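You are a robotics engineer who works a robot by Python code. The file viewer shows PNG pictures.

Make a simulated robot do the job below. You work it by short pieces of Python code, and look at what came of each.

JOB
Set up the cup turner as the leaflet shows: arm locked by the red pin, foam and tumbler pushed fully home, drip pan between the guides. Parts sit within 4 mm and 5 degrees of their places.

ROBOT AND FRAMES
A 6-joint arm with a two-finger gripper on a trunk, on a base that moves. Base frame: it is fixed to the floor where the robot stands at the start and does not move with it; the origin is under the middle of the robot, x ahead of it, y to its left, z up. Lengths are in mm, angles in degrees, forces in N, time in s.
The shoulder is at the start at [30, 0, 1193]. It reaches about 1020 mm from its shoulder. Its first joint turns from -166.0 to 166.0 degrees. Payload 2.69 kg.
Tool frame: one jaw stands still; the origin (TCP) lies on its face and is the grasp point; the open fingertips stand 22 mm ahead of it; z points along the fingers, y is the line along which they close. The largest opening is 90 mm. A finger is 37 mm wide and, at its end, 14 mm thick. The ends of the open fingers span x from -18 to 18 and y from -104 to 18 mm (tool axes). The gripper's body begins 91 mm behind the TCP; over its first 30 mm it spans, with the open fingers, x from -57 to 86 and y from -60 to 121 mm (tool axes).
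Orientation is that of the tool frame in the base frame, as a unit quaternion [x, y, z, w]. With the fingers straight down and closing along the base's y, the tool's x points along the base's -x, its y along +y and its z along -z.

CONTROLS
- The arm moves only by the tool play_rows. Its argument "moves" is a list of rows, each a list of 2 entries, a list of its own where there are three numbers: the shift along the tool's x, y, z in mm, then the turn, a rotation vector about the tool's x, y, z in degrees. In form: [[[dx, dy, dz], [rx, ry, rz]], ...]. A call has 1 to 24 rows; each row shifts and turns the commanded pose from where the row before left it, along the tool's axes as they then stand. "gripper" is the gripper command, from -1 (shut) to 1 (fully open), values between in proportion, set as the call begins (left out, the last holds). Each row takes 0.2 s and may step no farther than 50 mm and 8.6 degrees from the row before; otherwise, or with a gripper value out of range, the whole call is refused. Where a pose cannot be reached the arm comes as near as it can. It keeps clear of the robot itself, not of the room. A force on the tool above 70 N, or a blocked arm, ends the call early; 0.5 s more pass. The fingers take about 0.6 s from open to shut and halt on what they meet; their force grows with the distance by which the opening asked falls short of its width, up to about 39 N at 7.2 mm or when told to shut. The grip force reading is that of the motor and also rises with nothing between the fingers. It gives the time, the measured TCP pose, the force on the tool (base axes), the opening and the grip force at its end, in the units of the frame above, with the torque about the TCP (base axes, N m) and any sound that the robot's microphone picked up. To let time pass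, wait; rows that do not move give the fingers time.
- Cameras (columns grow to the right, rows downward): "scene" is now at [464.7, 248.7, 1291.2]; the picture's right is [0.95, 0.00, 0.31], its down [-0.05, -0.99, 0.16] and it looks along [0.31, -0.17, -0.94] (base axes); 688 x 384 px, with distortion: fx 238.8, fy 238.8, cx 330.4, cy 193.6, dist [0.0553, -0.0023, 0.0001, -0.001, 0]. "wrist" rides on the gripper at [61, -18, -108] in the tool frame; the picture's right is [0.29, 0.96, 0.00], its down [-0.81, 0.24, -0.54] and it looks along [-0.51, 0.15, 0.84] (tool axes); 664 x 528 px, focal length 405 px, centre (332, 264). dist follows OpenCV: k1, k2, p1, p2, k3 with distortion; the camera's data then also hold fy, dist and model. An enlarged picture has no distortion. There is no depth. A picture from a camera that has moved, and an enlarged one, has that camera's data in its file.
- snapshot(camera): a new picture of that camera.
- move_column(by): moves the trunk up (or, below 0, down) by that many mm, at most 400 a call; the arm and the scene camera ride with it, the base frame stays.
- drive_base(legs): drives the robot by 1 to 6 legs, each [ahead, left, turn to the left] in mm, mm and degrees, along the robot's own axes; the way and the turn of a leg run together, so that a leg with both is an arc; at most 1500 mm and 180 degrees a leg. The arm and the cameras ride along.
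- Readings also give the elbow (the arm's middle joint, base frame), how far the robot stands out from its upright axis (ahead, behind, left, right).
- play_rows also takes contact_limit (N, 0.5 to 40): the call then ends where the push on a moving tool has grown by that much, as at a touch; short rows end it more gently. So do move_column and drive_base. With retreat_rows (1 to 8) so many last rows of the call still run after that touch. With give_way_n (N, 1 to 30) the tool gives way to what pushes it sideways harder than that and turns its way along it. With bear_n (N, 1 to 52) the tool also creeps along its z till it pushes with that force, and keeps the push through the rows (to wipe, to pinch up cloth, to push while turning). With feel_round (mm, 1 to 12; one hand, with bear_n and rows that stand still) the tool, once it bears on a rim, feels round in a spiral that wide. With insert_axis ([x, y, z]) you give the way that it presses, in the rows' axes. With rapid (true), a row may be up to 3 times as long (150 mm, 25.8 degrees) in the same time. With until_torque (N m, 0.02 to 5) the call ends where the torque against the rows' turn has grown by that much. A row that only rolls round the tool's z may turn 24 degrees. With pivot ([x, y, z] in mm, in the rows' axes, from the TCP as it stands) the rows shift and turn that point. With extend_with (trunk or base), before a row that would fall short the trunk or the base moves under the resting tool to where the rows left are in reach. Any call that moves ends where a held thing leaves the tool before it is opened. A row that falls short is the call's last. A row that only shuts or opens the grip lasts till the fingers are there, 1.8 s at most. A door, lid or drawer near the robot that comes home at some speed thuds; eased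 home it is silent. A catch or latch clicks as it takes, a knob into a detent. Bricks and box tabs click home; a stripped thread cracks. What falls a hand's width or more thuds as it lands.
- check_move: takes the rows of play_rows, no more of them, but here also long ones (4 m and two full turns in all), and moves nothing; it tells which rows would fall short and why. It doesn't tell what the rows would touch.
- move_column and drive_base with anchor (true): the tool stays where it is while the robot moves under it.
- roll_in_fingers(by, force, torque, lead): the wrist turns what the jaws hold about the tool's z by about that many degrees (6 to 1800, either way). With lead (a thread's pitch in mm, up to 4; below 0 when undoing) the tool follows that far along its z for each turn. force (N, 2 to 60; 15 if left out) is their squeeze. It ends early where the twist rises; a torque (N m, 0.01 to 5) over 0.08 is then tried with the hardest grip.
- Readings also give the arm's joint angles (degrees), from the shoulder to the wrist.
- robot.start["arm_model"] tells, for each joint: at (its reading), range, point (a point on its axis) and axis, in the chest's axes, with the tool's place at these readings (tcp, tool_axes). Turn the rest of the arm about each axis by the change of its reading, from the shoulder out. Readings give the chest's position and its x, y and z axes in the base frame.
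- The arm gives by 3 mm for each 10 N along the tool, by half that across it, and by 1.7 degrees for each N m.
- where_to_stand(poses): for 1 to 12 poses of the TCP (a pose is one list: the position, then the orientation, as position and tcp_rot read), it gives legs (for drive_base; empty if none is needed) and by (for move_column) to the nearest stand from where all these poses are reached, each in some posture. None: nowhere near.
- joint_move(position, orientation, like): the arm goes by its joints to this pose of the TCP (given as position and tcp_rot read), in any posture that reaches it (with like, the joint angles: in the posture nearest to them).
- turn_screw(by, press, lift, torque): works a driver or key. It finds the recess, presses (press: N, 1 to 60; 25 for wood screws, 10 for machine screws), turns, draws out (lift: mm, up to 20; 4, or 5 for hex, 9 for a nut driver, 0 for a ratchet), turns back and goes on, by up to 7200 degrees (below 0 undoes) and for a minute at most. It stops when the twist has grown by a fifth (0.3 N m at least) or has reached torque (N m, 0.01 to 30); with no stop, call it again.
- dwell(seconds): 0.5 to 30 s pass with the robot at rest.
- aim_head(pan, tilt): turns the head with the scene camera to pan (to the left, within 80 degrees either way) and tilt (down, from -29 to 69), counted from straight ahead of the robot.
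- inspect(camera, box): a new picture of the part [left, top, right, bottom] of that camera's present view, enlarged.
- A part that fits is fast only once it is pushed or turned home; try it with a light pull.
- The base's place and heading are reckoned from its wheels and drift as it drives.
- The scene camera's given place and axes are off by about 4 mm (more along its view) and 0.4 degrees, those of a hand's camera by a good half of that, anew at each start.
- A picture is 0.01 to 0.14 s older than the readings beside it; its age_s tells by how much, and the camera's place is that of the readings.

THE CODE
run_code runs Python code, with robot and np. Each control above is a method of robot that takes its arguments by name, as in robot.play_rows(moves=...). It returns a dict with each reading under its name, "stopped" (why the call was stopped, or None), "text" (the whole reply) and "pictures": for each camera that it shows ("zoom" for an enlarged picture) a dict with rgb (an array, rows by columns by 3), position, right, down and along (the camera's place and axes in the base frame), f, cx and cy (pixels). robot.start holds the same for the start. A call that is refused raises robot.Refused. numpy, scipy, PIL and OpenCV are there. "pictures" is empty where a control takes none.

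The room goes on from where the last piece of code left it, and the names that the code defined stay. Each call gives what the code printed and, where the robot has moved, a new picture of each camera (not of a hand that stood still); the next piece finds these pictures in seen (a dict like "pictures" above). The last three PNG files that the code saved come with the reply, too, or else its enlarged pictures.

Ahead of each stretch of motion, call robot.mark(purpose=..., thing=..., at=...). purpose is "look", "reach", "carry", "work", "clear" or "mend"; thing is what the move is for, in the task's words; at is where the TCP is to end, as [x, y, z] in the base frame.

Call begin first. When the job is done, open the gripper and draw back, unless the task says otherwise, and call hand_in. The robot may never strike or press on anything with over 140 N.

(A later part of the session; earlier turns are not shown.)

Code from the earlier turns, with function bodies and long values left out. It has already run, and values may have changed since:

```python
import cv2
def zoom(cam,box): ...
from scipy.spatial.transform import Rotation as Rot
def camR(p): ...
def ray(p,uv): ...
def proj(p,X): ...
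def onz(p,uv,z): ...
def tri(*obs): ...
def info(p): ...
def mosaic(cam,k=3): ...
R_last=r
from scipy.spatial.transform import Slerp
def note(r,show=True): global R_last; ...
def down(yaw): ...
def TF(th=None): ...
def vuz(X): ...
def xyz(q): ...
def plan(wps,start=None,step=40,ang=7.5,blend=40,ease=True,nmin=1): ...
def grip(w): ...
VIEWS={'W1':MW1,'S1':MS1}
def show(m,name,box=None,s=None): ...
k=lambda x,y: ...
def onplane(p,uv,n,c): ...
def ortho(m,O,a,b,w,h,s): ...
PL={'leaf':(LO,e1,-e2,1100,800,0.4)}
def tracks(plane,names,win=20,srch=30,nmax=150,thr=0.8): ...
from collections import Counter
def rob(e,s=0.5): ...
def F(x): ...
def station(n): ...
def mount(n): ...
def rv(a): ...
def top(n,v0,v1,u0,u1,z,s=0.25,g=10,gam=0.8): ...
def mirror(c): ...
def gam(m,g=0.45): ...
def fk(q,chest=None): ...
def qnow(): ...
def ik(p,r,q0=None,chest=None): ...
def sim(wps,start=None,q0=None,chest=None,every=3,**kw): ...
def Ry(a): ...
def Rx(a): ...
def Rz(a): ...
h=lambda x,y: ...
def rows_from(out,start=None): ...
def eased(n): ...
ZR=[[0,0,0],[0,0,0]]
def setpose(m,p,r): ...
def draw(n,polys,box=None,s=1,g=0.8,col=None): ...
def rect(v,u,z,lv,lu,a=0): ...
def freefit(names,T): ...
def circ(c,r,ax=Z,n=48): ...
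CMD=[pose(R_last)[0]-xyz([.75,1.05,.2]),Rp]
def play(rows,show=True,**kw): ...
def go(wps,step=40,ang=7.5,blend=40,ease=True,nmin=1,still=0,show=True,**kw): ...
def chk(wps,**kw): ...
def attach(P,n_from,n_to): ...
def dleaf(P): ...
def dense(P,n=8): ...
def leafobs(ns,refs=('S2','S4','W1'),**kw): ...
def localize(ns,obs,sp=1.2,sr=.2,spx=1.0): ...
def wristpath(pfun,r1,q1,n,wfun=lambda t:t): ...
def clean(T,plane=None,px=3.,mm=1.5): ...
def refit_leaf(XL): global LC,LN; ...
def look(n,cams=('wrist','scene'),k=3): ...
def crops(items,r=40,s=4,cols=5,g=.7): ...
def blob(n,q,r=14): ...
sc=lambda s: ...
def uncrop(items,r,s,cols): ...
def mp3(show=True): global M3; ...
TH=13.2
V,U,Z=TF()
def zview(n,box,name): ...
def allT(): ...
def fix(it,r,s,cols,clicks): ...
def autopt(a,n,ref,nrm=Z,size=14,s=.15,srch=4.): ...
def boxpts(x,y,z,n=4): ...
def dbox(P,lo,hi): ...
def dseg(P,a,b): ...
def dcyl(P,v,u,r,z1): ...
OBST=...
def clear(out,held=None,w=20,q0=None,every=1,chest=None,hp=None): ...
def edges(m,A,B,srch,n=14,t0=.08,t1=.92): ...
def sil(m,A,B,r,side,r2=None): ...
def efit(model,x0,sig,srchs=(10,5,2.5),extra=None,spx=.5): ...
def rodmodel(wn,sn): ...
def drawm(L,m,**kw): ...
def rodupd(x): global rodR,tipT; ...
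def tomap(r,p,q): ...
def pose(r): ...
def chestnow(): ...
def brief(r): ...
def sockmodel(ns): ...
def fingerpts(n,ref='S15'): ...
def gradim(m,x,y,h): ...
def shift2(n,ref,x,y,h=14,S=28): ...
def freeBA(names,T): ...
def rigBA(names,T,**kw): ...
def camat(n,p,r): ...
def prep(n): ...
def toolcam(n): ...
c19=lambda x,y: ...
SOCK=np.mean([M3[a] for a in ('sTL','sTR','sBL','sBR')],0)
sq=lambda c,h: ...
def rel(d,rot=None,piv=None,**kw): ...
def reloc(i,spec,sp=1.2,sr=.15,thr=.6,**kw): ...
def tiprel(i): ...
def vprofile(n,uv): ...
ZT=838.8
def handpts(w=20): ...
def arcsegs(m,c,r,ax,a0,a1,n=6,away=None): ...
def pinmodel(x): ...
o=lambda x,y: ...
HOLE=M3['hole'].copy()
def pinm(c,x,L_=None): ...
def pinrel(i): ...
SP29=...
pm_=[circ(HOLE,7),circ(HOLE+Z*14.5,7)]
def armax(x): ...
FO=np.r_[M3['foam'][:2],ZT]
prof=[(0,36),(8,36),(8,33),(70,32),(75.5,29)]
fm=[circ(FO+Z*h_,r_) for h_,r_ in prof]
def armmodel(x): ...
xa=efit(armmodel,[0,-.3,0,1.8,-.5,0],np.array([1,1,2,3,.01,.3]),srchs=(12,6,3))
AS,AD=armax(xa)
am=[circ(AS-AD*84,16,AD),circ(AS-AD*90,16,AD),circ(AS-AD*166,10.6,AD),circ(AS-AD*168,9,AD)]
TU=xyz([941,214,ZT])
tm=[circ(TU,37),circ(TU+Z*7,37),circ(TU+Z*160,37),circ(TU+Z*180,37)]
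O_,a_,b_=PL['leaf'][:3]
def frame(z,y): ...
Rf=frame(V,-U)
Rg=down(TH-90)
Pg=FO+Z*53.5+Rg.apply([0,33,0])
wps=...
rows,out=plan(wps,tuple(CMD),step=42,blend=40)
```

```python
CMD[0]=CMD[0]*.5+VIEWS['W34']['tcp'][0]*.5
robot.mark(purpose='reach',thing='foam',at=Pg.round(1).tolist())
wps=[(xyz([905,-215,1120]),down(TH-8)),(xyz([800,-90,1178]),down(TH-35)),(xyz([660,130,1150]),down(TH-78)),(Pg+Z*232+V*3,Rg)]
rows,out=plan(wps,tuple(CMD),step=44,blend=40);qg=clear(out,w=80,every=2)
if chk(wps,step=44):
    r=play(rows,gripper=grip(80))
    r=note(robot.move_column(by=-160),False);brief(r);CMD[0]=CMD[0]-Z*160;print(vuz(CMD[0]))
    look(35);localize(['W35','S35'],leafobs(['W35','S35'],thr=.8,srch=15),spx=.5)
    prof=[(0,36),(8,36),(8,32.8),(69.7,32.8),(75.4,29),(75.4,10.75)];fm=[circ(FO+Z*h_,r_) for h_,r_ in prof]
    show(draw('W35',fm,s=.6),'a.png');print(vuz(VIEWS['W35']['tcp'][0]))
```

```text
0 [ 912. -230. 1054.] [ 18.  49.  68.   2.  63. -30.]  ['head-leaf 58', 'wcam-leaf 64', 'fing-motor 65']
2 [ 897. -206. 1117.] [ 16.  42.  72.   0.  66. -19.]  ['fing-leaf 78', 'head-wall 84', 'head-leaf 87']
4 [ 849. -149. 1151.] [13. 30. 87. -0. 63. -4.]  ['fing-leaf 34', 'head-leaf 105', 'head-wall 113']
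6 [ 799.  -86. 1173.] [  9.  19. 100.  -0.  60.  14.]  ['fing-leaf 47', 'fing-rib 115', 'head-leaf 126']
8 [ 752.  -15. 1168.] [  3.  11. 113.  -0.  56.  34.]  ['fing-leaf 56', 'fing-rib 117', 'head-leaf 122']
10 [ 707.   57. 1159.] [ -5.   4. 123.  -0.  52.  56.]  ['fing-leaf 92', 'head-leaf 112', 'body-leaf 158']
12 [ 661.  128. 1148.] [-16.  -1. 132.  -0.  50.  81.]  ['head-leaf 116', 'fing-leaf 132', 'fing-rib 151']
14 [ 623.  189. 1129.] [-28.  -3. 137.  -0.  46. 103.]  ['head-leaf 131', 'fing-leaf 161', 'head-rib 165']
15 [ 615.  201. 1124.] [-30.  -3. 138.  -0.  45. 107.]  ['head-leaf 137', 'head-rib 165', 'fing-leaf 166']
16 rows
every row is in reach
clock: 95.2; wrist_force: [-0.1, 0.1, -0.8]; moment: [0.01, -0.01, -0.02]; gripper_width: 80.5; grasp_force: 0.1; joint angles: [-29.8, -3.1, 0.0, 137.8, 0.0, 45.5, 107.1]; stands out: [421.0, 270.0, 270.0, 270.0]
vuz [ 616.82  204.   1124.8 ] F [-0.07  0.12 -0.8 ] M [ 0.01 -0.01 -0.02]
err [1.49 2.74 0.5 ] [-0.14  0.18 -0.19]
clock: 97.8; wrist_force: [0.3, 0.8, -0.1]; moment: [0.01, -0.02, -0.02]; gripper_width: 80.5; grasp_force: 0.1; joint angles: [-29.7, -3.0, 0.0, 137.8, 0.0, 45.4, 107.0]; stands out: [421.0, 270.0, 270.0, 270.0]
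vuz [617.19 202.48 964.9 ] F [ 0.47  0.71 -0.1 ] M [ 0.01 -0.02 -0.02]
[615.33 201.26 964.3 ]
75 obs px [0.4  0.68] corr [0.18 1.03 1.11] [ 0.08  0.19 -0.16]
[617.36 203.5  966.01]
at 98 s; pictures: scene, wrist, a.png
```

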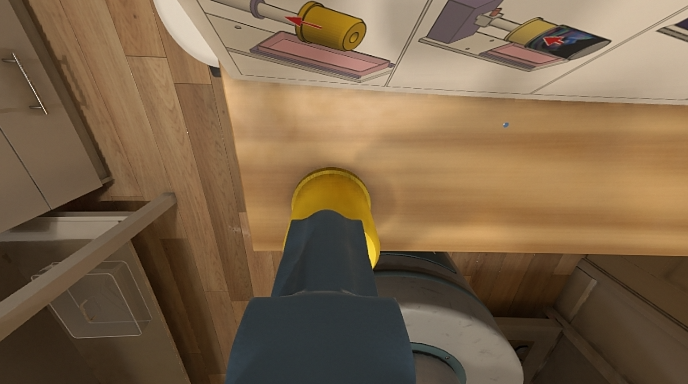

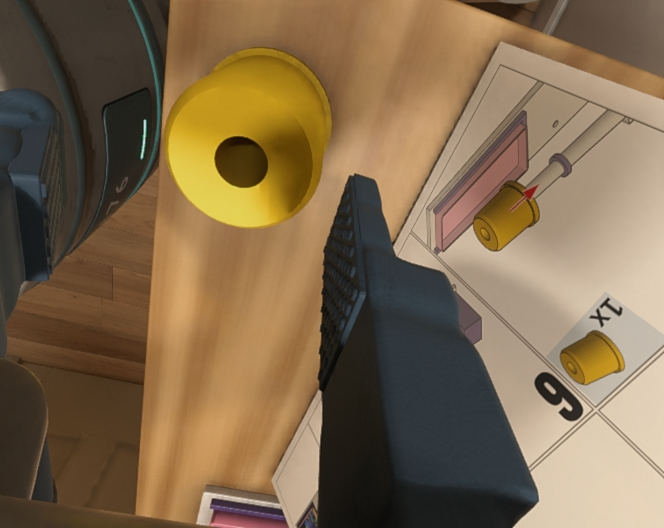

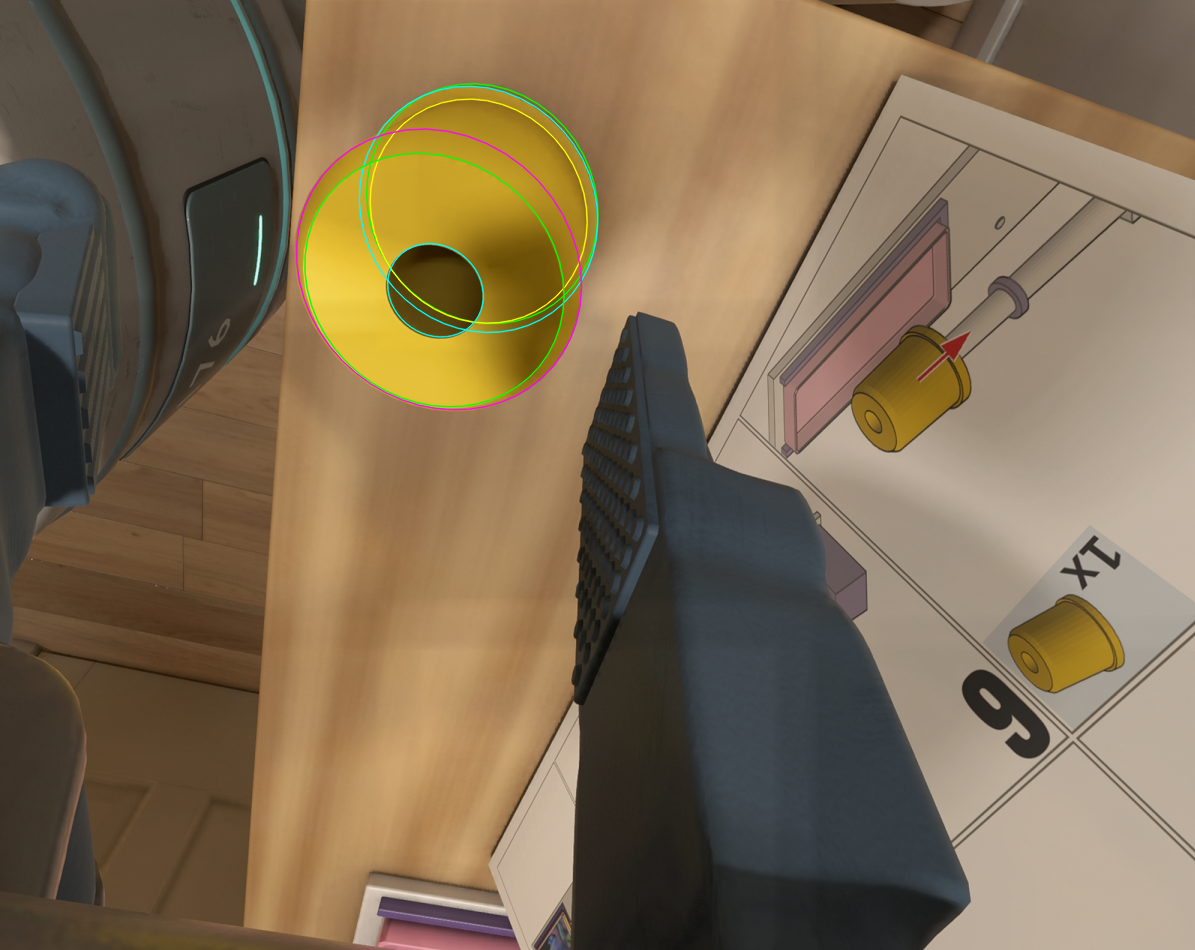

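```python
CMD[0]=CMD[0]+xyz([1.9,2.2,1.2]);CMD[1]=rv(xyz([-.06,.3,-.3]))*CMD[1]
r=go([(Pg+xyz([2.5,0,40]),Rg),(Pg+xyz([1.8,0,6]),Rg),(Pg+xyz([.5,0,0]),Rg)],step=14,blend=5)
r=play([ZR]*3,gripper=-1)
look(36);localize(['W36','S36'],leafobs(['W36','S36'],thr=.8,srch=15),spx=.5)
show(draw('W36',fm,s=.6),'a.png');p,q=VIEWS['W36']['tcp'];print(vuz(p),q.inv().apply(FO-p))
```

```text
clock: 99.7; wrist_force: [-0.5, 0.3, 0.2]; moment: [0.0, 0.02, 0.0]; gripper_width: 80.5; grasp_force: 0.1; joint angles: [-29.6, 5.6, 0.0, 143.5, -0.4, 30.7, 106.7]; stands out: [416.0, 270.0, 270.0, 270.0]
vuz [612.35 200.21 892.3 ] F [-0.42  0.41  0.2 ] M [0.   0.02 0.  ]
err [-0.48 -1.04  0.  ] [-0.25 -0.05  0.22]
clock: 100.9; wrist_force: [0.3, -0.5, -0.5]; mean force: [0.28, 0.02, 0.22]; moment: [-0.02, -0.02, 0.03]; gripper_width: 70.6; grasp_force: 38.9; joint angles: [-29.6, 5.8, 0.0, 143.4, -0.4, 30.9, 106.7]; stands out: [417.0, 270.0, 270.0, 270.0]
vuz [612.47 199.88 892.1 ] F [ 0.28 -0.04  0.22] M [-0.02 -0.01  0.03]
err [-0.35 -1.38 -0.2 ] [-0.16  0.02  0.3 ]
14 obs px [0.52 1.55] corr [ 0.56  0.69 -0.01] [-0.01  0.15 -0.12]
[613.04 200.56 892.09] [  0.96 -33.55  53.39]
at 101 s; pictures: scene, wrist, a.png
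```

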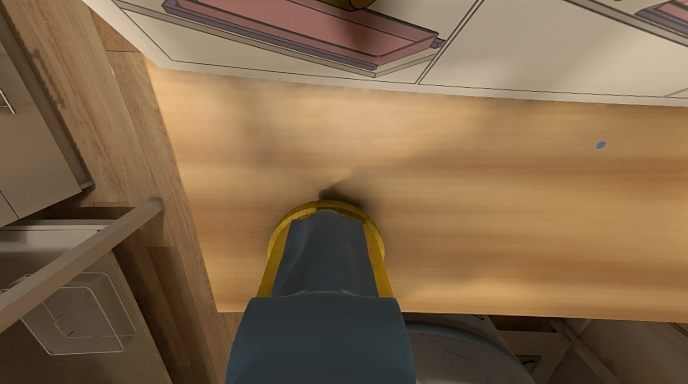

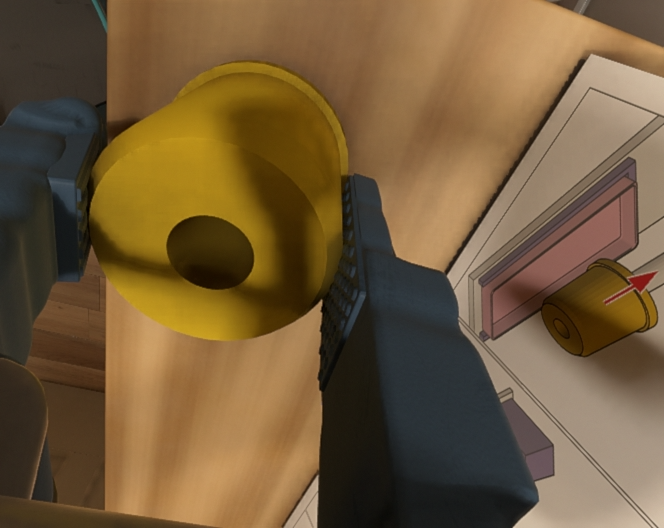

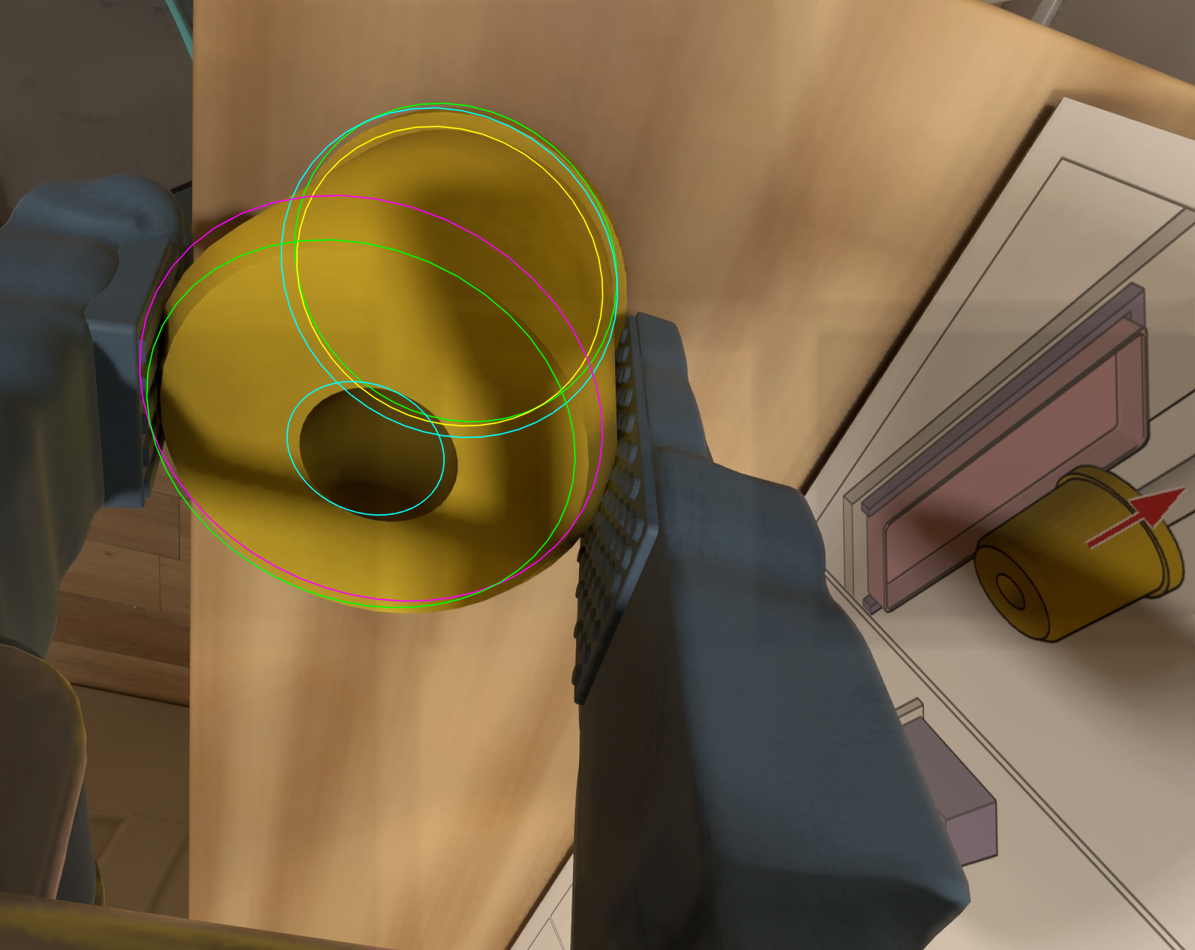

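```python
foT=np.array([0.5,-31.7,53.4]);foA=np.array([0,0,1.])
foamP=np.vstack([circ(foT-foA*h_,r_,n=20) for h_,r_ in [(0,36),(8,36),(35,33),(70,33),(75,29)]]);OBST.pop('foam',None)
TIP=AS-AD*170;Rf=frame(AD*.6+V*.4,-U);Pf=TIP-Rf.apply(foT)
sl=Slerp([0,1],Rot.concatenate([Rg,Rf]))
wps=[(Pg+xyz([-4,-6,40]),Rg),(xyz([600,60,970]),Rz(-25)*Rg),(xyz([590,-130,965]),Rz(-20)*sl(.4)),(Pf+xyz([-85,0,8]),sl(.93)),(Pf-V*62,Rf)]
rows,out=plan(wps,tuple(CMD),step=35,ang=7,blend=35);print(len(rows));q=clear(out+[(Pf,Rf),(Pf+V*80,Rf)],foamP,w=72,every=2);chk(wps+[(Pf+V*85,Rf)],step=35,ang=7,blend=35)
```

```text
23
0 [612. 199. 904.] [-29.   4. 143.   0.  33. 106.]  ['held-table 12', 'head-leaf 29', 'fing-table 44']
2 [607. 165. 940.] [-23.  -2. 142.   0.  40. 106.]  ['held-table 48', 'head-leaf 50', 'head-rib 72']
4 [602.  99. 959.] [-10.  -6. 142.   0.  44. 105.]  ['head-leaf 54', 'held-table 67', 'held-leaf 84']
6 [599.  37. 969.] [  4.  -8. 143.   5.  42.  97.]  ['head-leaf 65', 'held-table 72', 'held-leaf 85']
8 [596. -20. 968.] [ 22.  -9. 145.  23.  36.  72.]  ['held-table 62', 'held-leaf 76', 'head-leaf 85']
10 [593. -77. 966.] [ 39.  -5. 146.  47.  37.  42.]  ['held-table 55', 'held-leaf 69', 'fing-table 81']
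12 [ 590. -130.  964.] [ 53.   3. 144.  64.  44.  21.]  ['held-table 51', 'held-leaf 64', 'held-pan 65']
14 [ 588. -168.  956.] [ 62.  12. 141.  74.  54.  10.]  ['held-pan 38', 'held-table 46', 'held-leaf 60']
16 [ 586. -203.  947.] [ 67.  23. 138.  80.  65.   5.]  ['held-pan 20', 'held-table 44', 'fing-pan 54']
18 [ 584. -238.  938.] [ 71.  33. 133.  85.  76.   4.]  ['held-pan 18', 'fing-pan 39', 'held-table 46']
20 [ 589. -267.  928.] [ 72.  42. 130.  91.  86.   5.]  ['held-pan 20', 'fing-pan 35', 'held-table 48']
22 [ 605. -271.  922.] [ 70.  45. 130.  98.  90.   4.]  ['held-pan 20', 'body-table 32', 'head-table 35']
24 [ 747. -271.  922.] [ 50.  47. 123. 117.  86.   9.]  ['body-pan 3', 'fing-arm 15', 'head-pan 16']
27 rows
every row is in reach
at 101 s; pictures: scene, wrist
```

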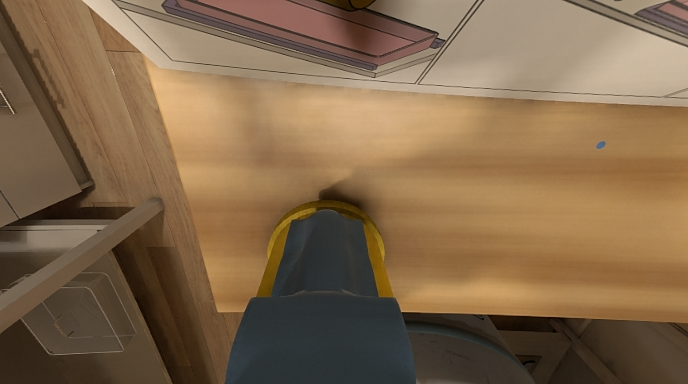

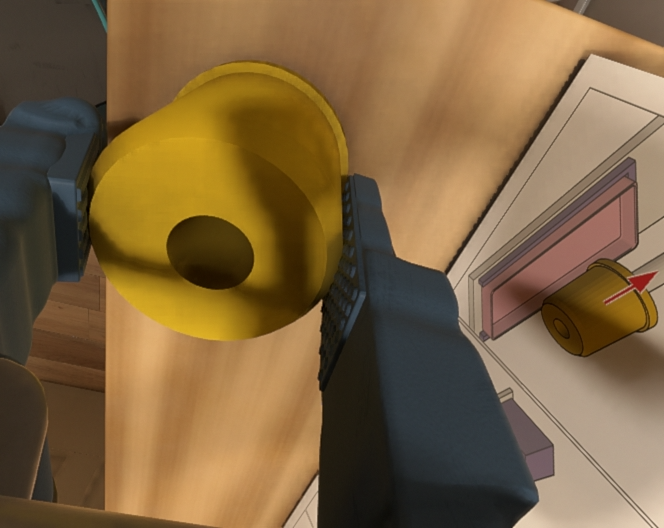

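```python
Rf=frame(AD*.5+V*.5,-U*np.cos(np.radians(20))+Z*np.sin(np.radians(20)));Pf=TIP-Rf.apply(foT)
sl=Slerp([0,1],Rot.concatenate([Rg,Rf]))
wps=[(Pg+xyz([0,-6,40]),Rg),(xyz([612,60,975]),Rz(-20)*Rg),(xyz([610,-150,972]),Rz(-15)*sl(.38)),(Pf+xyz([-75,0,8]),sl(.93)),(Pf-V*60,Rf)]
rows,out=plan(wps,tuple(CMD),step=36,ang=7,blend=35);print(len(rows));q=clear(out+[(Pf,Rf),(Pf+V*80,Rf)],foamP,w=72,every=3)
if chk(wps+[(Pf+V*85,Rf)],step=35,ang=7,blend=35):
    robot.mark(purpose='carry',thing='foam',at=(Pf+V*80).round(1).tolist())
    r=play(rows+[ZR]);look(37);show(gam('W37',.8),'a.png',s=.55);show(gam('S37',.8),'b.png',s=.7)
```

```text
22
0 [613. 199. 904.] [-29.   4. 142.   0.  33. 106.]  ['held-table 12', 'head-leaf 28', 'fing-table 44']
3 [612. 130. 953.] [-16.  -4. 141.   0.  43. 103.]  ['head-leaf 47', 'held-table 61', 'held-leaf 75']
6 [612.  27. 974.] [  6.  -7. 141.   5.  42.  90.]  ['head-leaf 58', 'held-leaf 76', 'held-table 76']
9 [611. -78. 973.] [ 33.  -4. 142.  37.  35.  45.]  ['held-leaf 59', 'held-table 61', 'fing-leaf 75']
12 [ 608. -165.  968.] [ 53.   7. 139.  66.  45.   9.]  ['held-pan 37', 'held-leaf 49', 'held-table 52']
15 [ 601. -210.  956.] [ 64.  20. 137.  81.  62.  -7.]  ['held-pan 18', 'fing-pan 41', 'held-table 45']
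18 [ 594. -255.  945.] [ 70.  35. 132.  89.  79. -12.]  ['held-pan 19', 'fing-pan 19', 'held-table 47']
21 [ 607. -270.  933.] [ 69.  44. 131.  98.  90. -15.]  ['fing-pan 17', 'held-pan 20', 'body-table 43']
23 [ 747. -270.  933.] [ 50.  45. 124. 117.  86. -10.]  ['body-pan 14', 'fing-arm 15', 'fing-pan 16']
27 rows
every row is in reach
clock: 106.5; wrist_force: [-0.3, -0.6, -0.5]; moment: [0.02, 0.0, 0.01]; gripper_width: 70.6; grasp_force: 38.2; joint angles: [69.3, 43.2, 0.0, 131.1, 98.1, 89.8, -14.6]; stands out: [425.0, 270.0, 270.0, 456.0]
vuz [ 608.15 -270.07  933.4 ] F [-0.43 -0.52 -0.5 ] M [ 0.02 -0.    0.01]
err [ 0.97 -0.33  0.69] [-0.14  0.08  0.16]
at 107 s; pictures: scene, wrist, a.png, b.png
```

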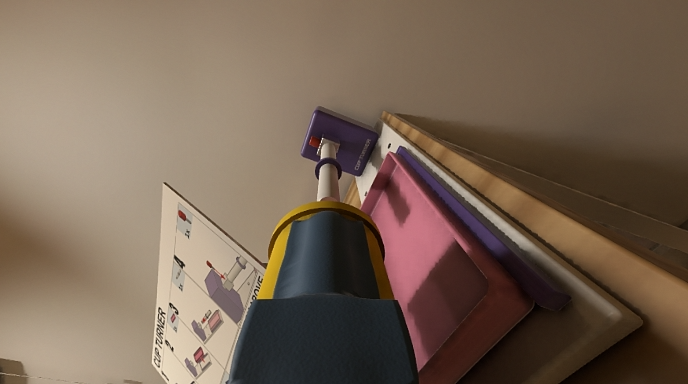

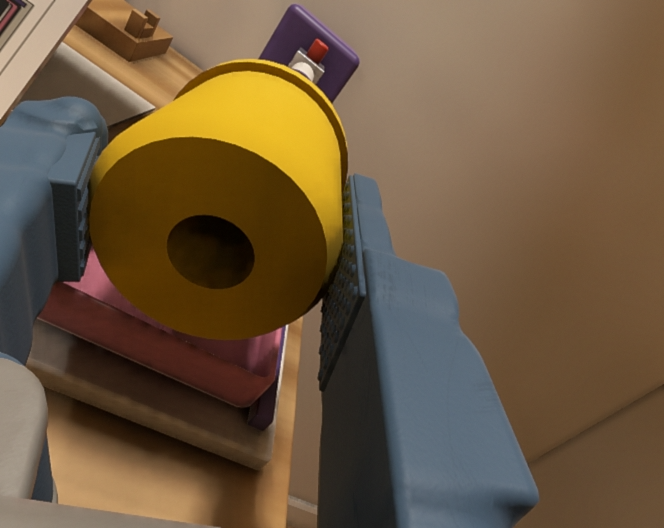

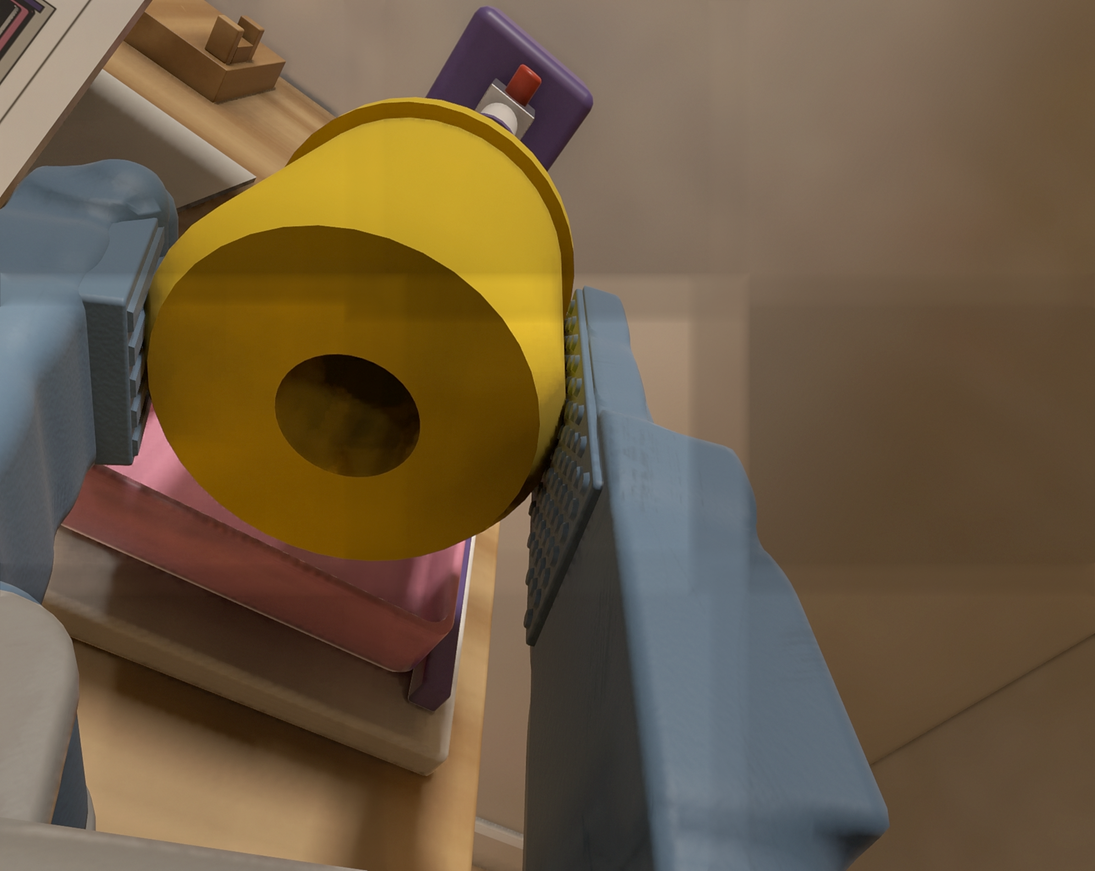

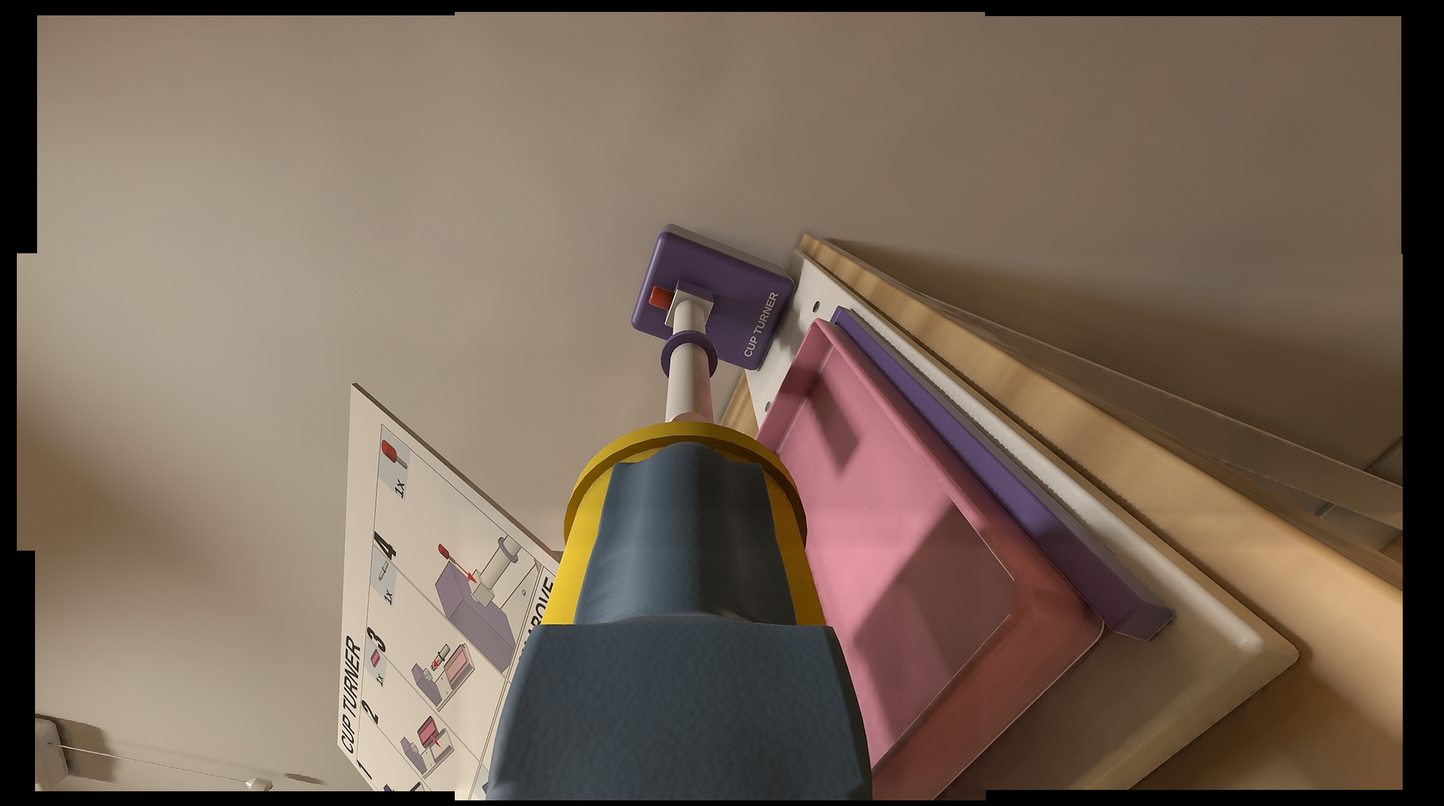

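```python
def ptobs(i,spec,thr=.5,**kw):
    obs=[]
    for sp_ in spec:
        a,c_,ref=sp_[:3];n=c_+str(i);u_=proj(VIEWS[n],M3[a])[0];H,W=VIEWS[n]['rgb'].shape[:2]
        if min(u_[0],u_[1],W-u_[0],H-u_[1])<30: continue
        q,mv=autopt(a,n,ref,**{'size':12,'s':.08,'nrm':sp_[3] if len(sp_)>3 else Z,**kw})
        if mv>thr: obs.append((n,M3[a],q))
        else: print('skip',a,n,round(mv,2))
    return obs
ob=ptobs(37,[('stand','W','W29'),('scrR','S','W13'),('scrL','S','S13'),('sTL','W','W12',V),('sTR','W','W12',V),('sTR','S','W12',V),('sBR','S','W1',V),('gFR','S','S19')],thr=.4)
ob0=leafobs(['W37','S37'],thr=.8,srch=12);localize(['W37','S37'],ob0+ob*3,spx=.5);print(Counter(o_[0] for o_ in ob0),[(n,(q-proj(VIEWS[n],P)[0]).round(1)) for n,P,q in ob])
def foammodel(i):
    w,s=toolcam('W%d'%i),toolcam('S%d'%i)
    def model(x):
        c=foT+x[:3];ax=rv([x[3],x[4],0]).apply(foA);T=lambda h:c-ax*h
        return arcsegs(w,T(75.4),10.75+x[5],ax,0,360,14)+arcsegs(w,T(75.4),29+x[6],ax,0,360,28)+arcsegs(w,T(8),36+x[7],ax,-55,55,10)+arcsegs(s,T(0),36+x[7],ax,-65,65,12)+arcsegs(s,T(8),36+x[7],ax,20,65,5)+arcsegs(s,T(8),36+x[7],ax,-65,-20,5)+[(s,*sil(s,T(12),T(30),32.85,sd)) for sd in(1,-1)]
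    return model
_efit=efit
def efit(model,x0,sig,**kw):
    import io,contextlib
    b=io.StringIO()
    with contextlib.redirect_stdout(b): x=_efit(model,x0,sig,**kw)
    e=np.abs(np.array(eval(b.getvalue()[9:]))[:,1]);print('edges',len(e),'res',np.percentile(e,[50,80,100]));return x
mdl=foammodel(37);xf=efit(mdl,np.zeros(8),np.array([2,2,2,2,2,.1,.15,.15]),srchs=(12,6,3));print(xf)
foT=foT+xf[:3];foA=rv([xf[3],xf[4],0]).apply(foA);print(foT,foA)
_am=armmodel
def armmodel2(x):
    S,d=armax(x);T=lambda t:S-d*t;m=VIEWS['S37']
    return _am(x)+[(m,*sil(m,T(a),T(b),10.6+x[5],sd)) for sd in(1,-1) for a,b in((100,125),(125,148))]*2+arcsegs(m,T(84.3),16,d,-60,60,6)
xa2=efit(armmodel2,xa,np.array([1,1,2,3,.3,.3]),srchs=(6,3));print(xa,xa2);AS,AD=armax(xa2);TIP=AS-AD*170.3
def foamrel(i):
    p,q=VIEWS['W%d'%i]['tcp'];f=p+q.apply(foT);d=vuz(f-TIP);print('front',vuz(f),'front-tip',d,'axis',np.degrees(vuz(q.apply(foA))[1:]),'arm axis',np.degrees(vuz(AD)[1:]));return d
foamrel(37);am=[circ(AS-AD*84.3,16,AD),circ(AS-AD*168.5,10.6,AD),circ(TIP,9,AD),sq(SOCK,13.8)]
show(np.hstack([draw('S37',am,box=(900,380,1100,630),s=3.5),draw('W37',am,box=(820,60,1020,310),s=3.5)]),'a.png')
L=foammodel(37)(np.r_[np.zeros(5),xf[5:]]);show(np.hstack([drawm(L,toolcam('W37'),box=(240,150,1080,1050),s=.8),drawm(L,toolcam('S37'),box=(780,570,1180,930),s=2)]),'b.png')
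```

```text
102 obs px [0.13 0.35] corr [-0.72  0.87 -1.12] [ 0.1   0.03 -0.14]
Counter({'S37': 78}) [('W37', array([0.1, 0.5])), ('S37', array([-0.2,  0.3])), ('S37', array([-0.1,  0. ])), ('W37', array([-0.4, -0. ])), ('W37', array([ 0.1, -0.2])), ('S37', array([-0.3,  0.2])), ('S37', array([ 0.2, -0.5])), ('S37', array([-0.1, -0.9]))]
edges 76 res [0.2 0.3 1.7]
[ 0.57  0.24 -0.27 -0.25  0.37  0.15  0.07 -0.03]
[  1.07 -31.46  53.13] [0.01 0.   1.  ]
edges 32 res [0.2  0.78 2.5 ]
[ 0.32 -0.34 -1.09  1.25 -0.5  -0.1 ] [ 0.32 -0.36 -1.09  1.27 -0.54 -0.1 ]
front [ 660.92 -239.77  922.98] front-tip [-59.71   0.51   0.14] axis [-0.63  0.96] arm axis [-1.09  1.27]
at 107 s; pictures: a.png, b.png
```

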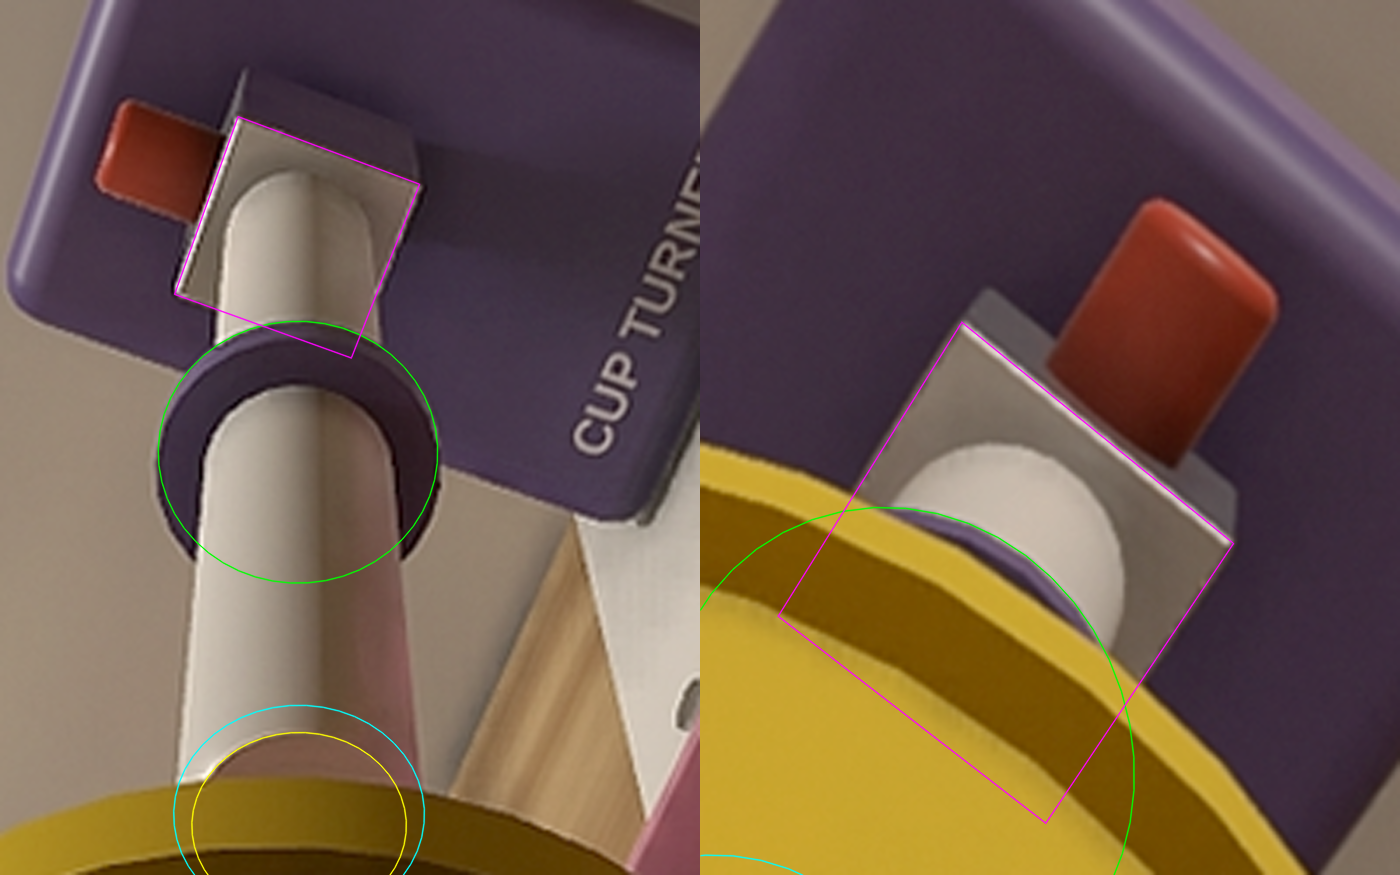

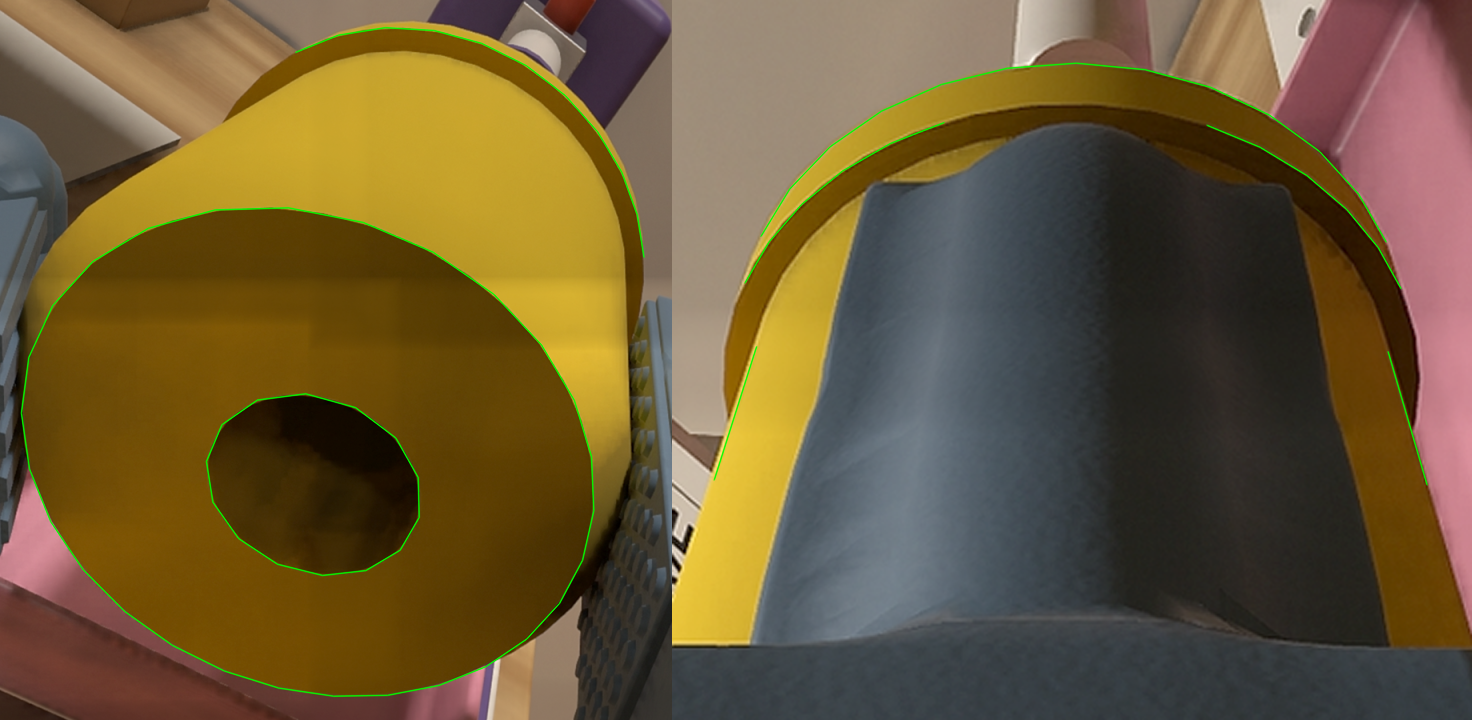

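```python
r=rel([56,-.45,-.2],step=14,still=2);look(38)
SP37=[('stand','W','W37'),('scrR','S','S37'),('sTL','W','W37',V),('sTR','W','W37',V),('sTR','S','S37',V),('sBR','S','S37',V),('gFR','S','S37')]
def loc37(i):
    ns=['W%d'%i,'S%d'%i];localize(ns,leafobs(ns,thr=.8,srch=12)+ptobs(i,SP37,thr=.6)*3,spx=.5);return foamrel(i)
d=loc37(38)
```

```text
clock: 108.4; wrist_force: [-0.1, 0.6, -0.1]; mean force: [-0.1, -0.22, -0.4]; moment: [0.0, 0.03, -0.01]; gripper_width: 70.6; grasp_force: 38.7; joint angles: [61.4, 43.7, 0.0, 128.9, 105.9, 88.7, -13.1]; stands out: [479.0, 270.0, 270.0, 445.0]
vuz [ 663.64 -272.93  933.  ] F [-0.15 -0.19 -0.4 ] M [ 0.01  0.03 -0.01]
err [ 0.47 -2.74  0.49] [-0.06 -0.02  0.09]
80 obs px [0.17 0.32] corr [-0.86  2.02 -1.24] [ 0.02  0.12 -0.02]
front [ 716.25 -241.43  922.48] front-tip [-4.37 -1.15 -0.37] axis [-0.59  0.96] arm axis [-1.09  1.27]
at 108 s; pictures: scene, wrist, 826_zoom.png, 827_zoom.png, 828_zoom.png
```

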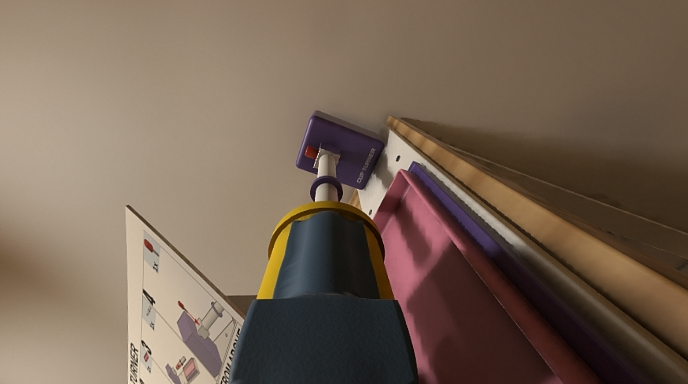

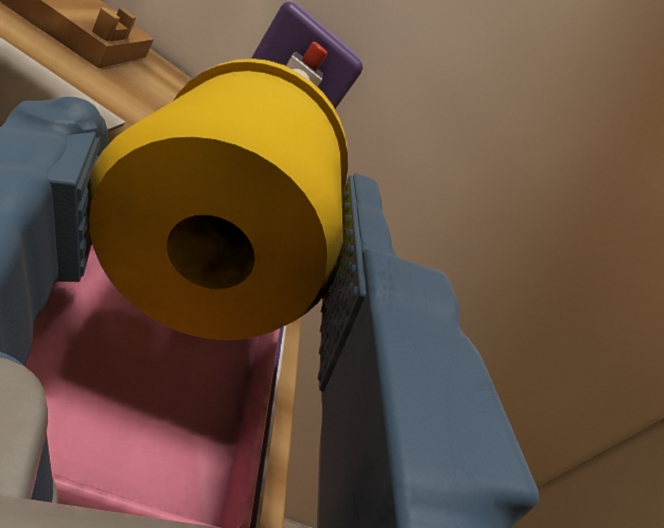

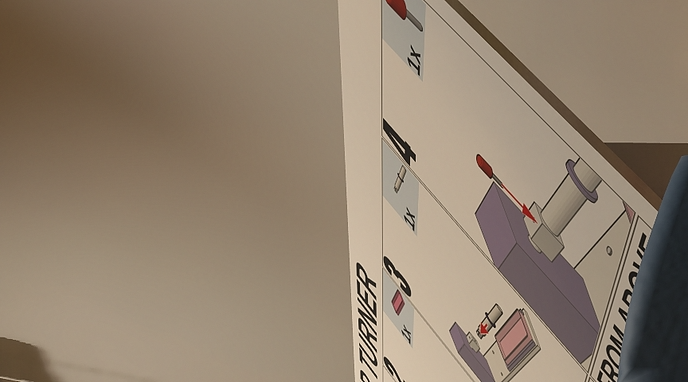

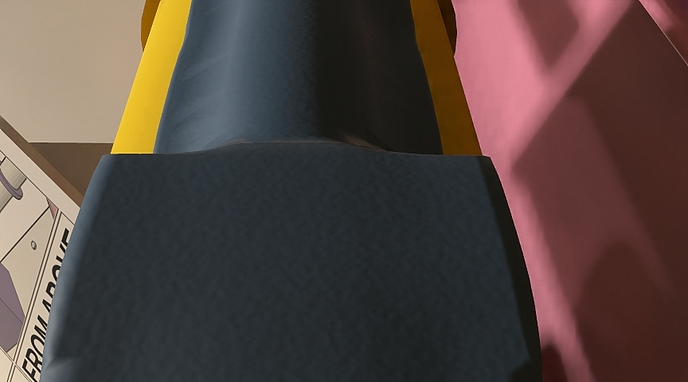

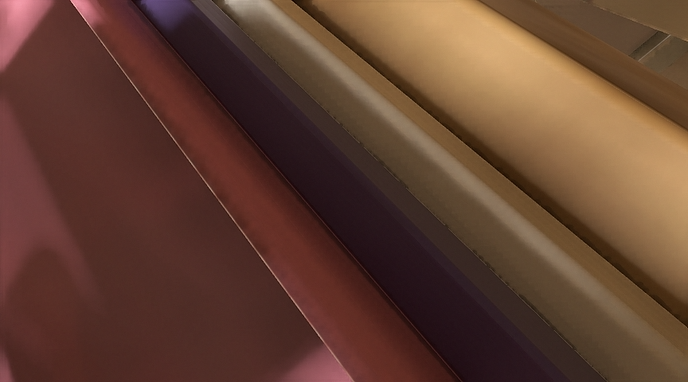

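```python
robot.mark(purpose='work',thing='foam',at=(np.array(R_last['position'])+V*85).round(1).tolist())
c=CMD[0].copy();R_=CMD[1]
out=[(c+xyz([d_,.7-.02*max(0,d_-5),.45+.03*max(0,d_-5)]),R_) for d_ in (1.5,3,4.3,5.5,7,9,12,15,18)]
r=play(rows_from(out,tuple(CMD))+[ZR]*2,contact_limit=7);look(39);d=loc37(39)
show(gam('S39',.8),'a.png',box=(800,300,1300,800),s=1.2)
```

```text
clock: 110.8; wrist_force: [0.0, 0.2, -0.5]; mean force: [-0.24, -0.59, 0.08]; moment: [0.04, 0.01, 0.03]; gripper_width: 70.6; grasp_force: 39.0; joint angles: [59.1, 43.9, 0.0, 128.3, 108.2, 88.3, -12.8]; stands out: [495.0, 270.0, 270.0, 440.0]
vuz [ 680.89 -271.19  933.7 ] F [-0.37 -0.52  0.08] M [0.04 0.   0.03]
err [-0.28 -1.44  0.35] [-0.   -0.07  0.35]
skip scrR S39 0.42
61 obs px [0.2  0.54] corr [-1.33  1.51 -1.92] [-0.03  0.13 -0.23]
front [ 733.01 -240.15  922.54] front-tip [12.39  0.13 -0.31] axis [-0.54  1.  ] arm axis [-1.09  1.27]
at 111 s; pictures: scene, wrist, a.png
```

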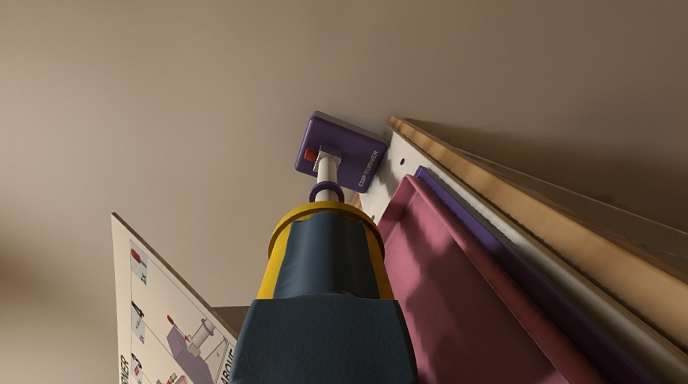

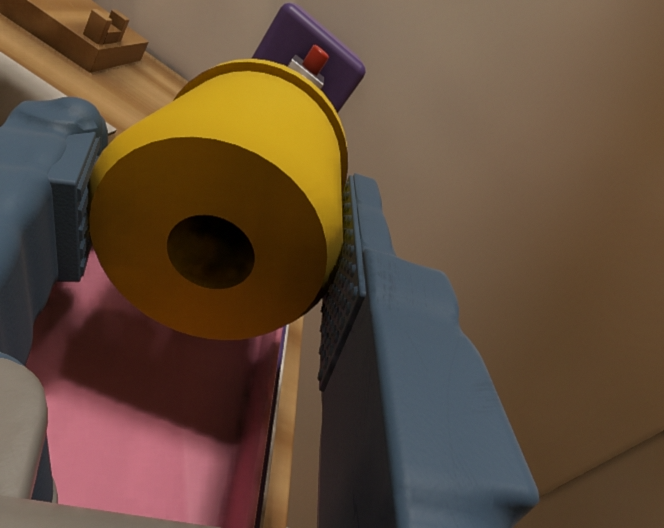

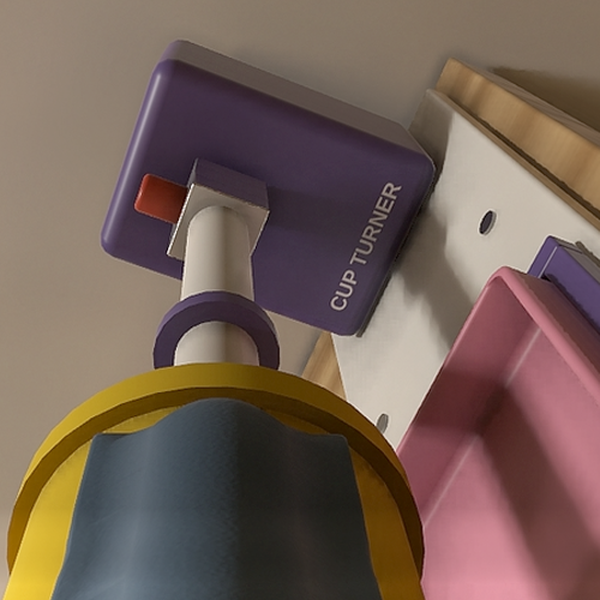

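```python
def slide(i,frontT,axT,vs,blendv,goal=(0,0)):
    """poses that take the held part's front onto the socket's axis while it advances"""
    p,q=VIEWS['W%d'%i]['tcp'];f=vuz(p+q.apply(frontT));s_=vuz(SOCK);a=np.cross(q.apply(axT),V);c0=CMD[0]+CMD[1].apply(frontT);out=[]
    for v_ in vs:
        w=min(1,(v_-f[0])/blendv);r_=Rot.from_rotvec(a*w)*CMD[1]
        out.append((c0+xyz([v_-f[0],w*(s_[1]+goal[0]-f[1]),w*(s_[2]+goal[1]-f[2])])-r_.apply(frontT),r_))
    return out
out=slide(39,foT,foA,[736,740,745,750,755,760,765,770,775,780,785,790,794,797,799,801,802.5,804,805.5,807],30,goal=(.3,-.6))
r=play(rows_from(out,tuple(CMD))+[ZR]*2,contact_limit=16);look(40);d=loc37(40)
show(gam('W40',.8),'a.png',box=(200,0,1300,1100),s=.8)
```

```text
STOPPED stopped in row 21: the force on the tool changed by as much as was asked; the commanded pose now lies on the row's line, as far along as the tool got
clock: 115.6; wrist_force: [-4.4, -0.7, 0.6]; moment: [0.01, -0.11, 0.11]; gripper_width: 70.6; grasp_force: 37.8; joint angles: [50.7, 43.9, 0.0, 123.2, 115.5, 84.2, -8.5]; stands out: [563.0, 270.0, 270.0, 430.0]; heard: snap; stopped in row 21: the force on the tool changed by as much as was asked; the commanded pose now lies on the row's line, as far along as the tool got
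vuz [ 748.37 -275.5   938.1 ] F [-4.44  0.32  0.6 ] M [-0.02 -0.11  0.11]
err [-7.24 -1.85 -0.04] [ 0.2  -0.03  0.2 ]
skip stand W40 0.2
skip sTL W40 0.11
skip sTR W40 0.21
skip sTR S40 0.56
13 obs px [0.28 2.37] corr [-0.16  1.29 -1.73] [-0.04  0.02  0.09]
front [ 801.13 -243.99  926.36] front-tip [80.51 -3.71  3.51] axis [0.17 0.08] arm axis [-1.09  1.27]
at 116 s; pictures: scene, wrist, a.png
```

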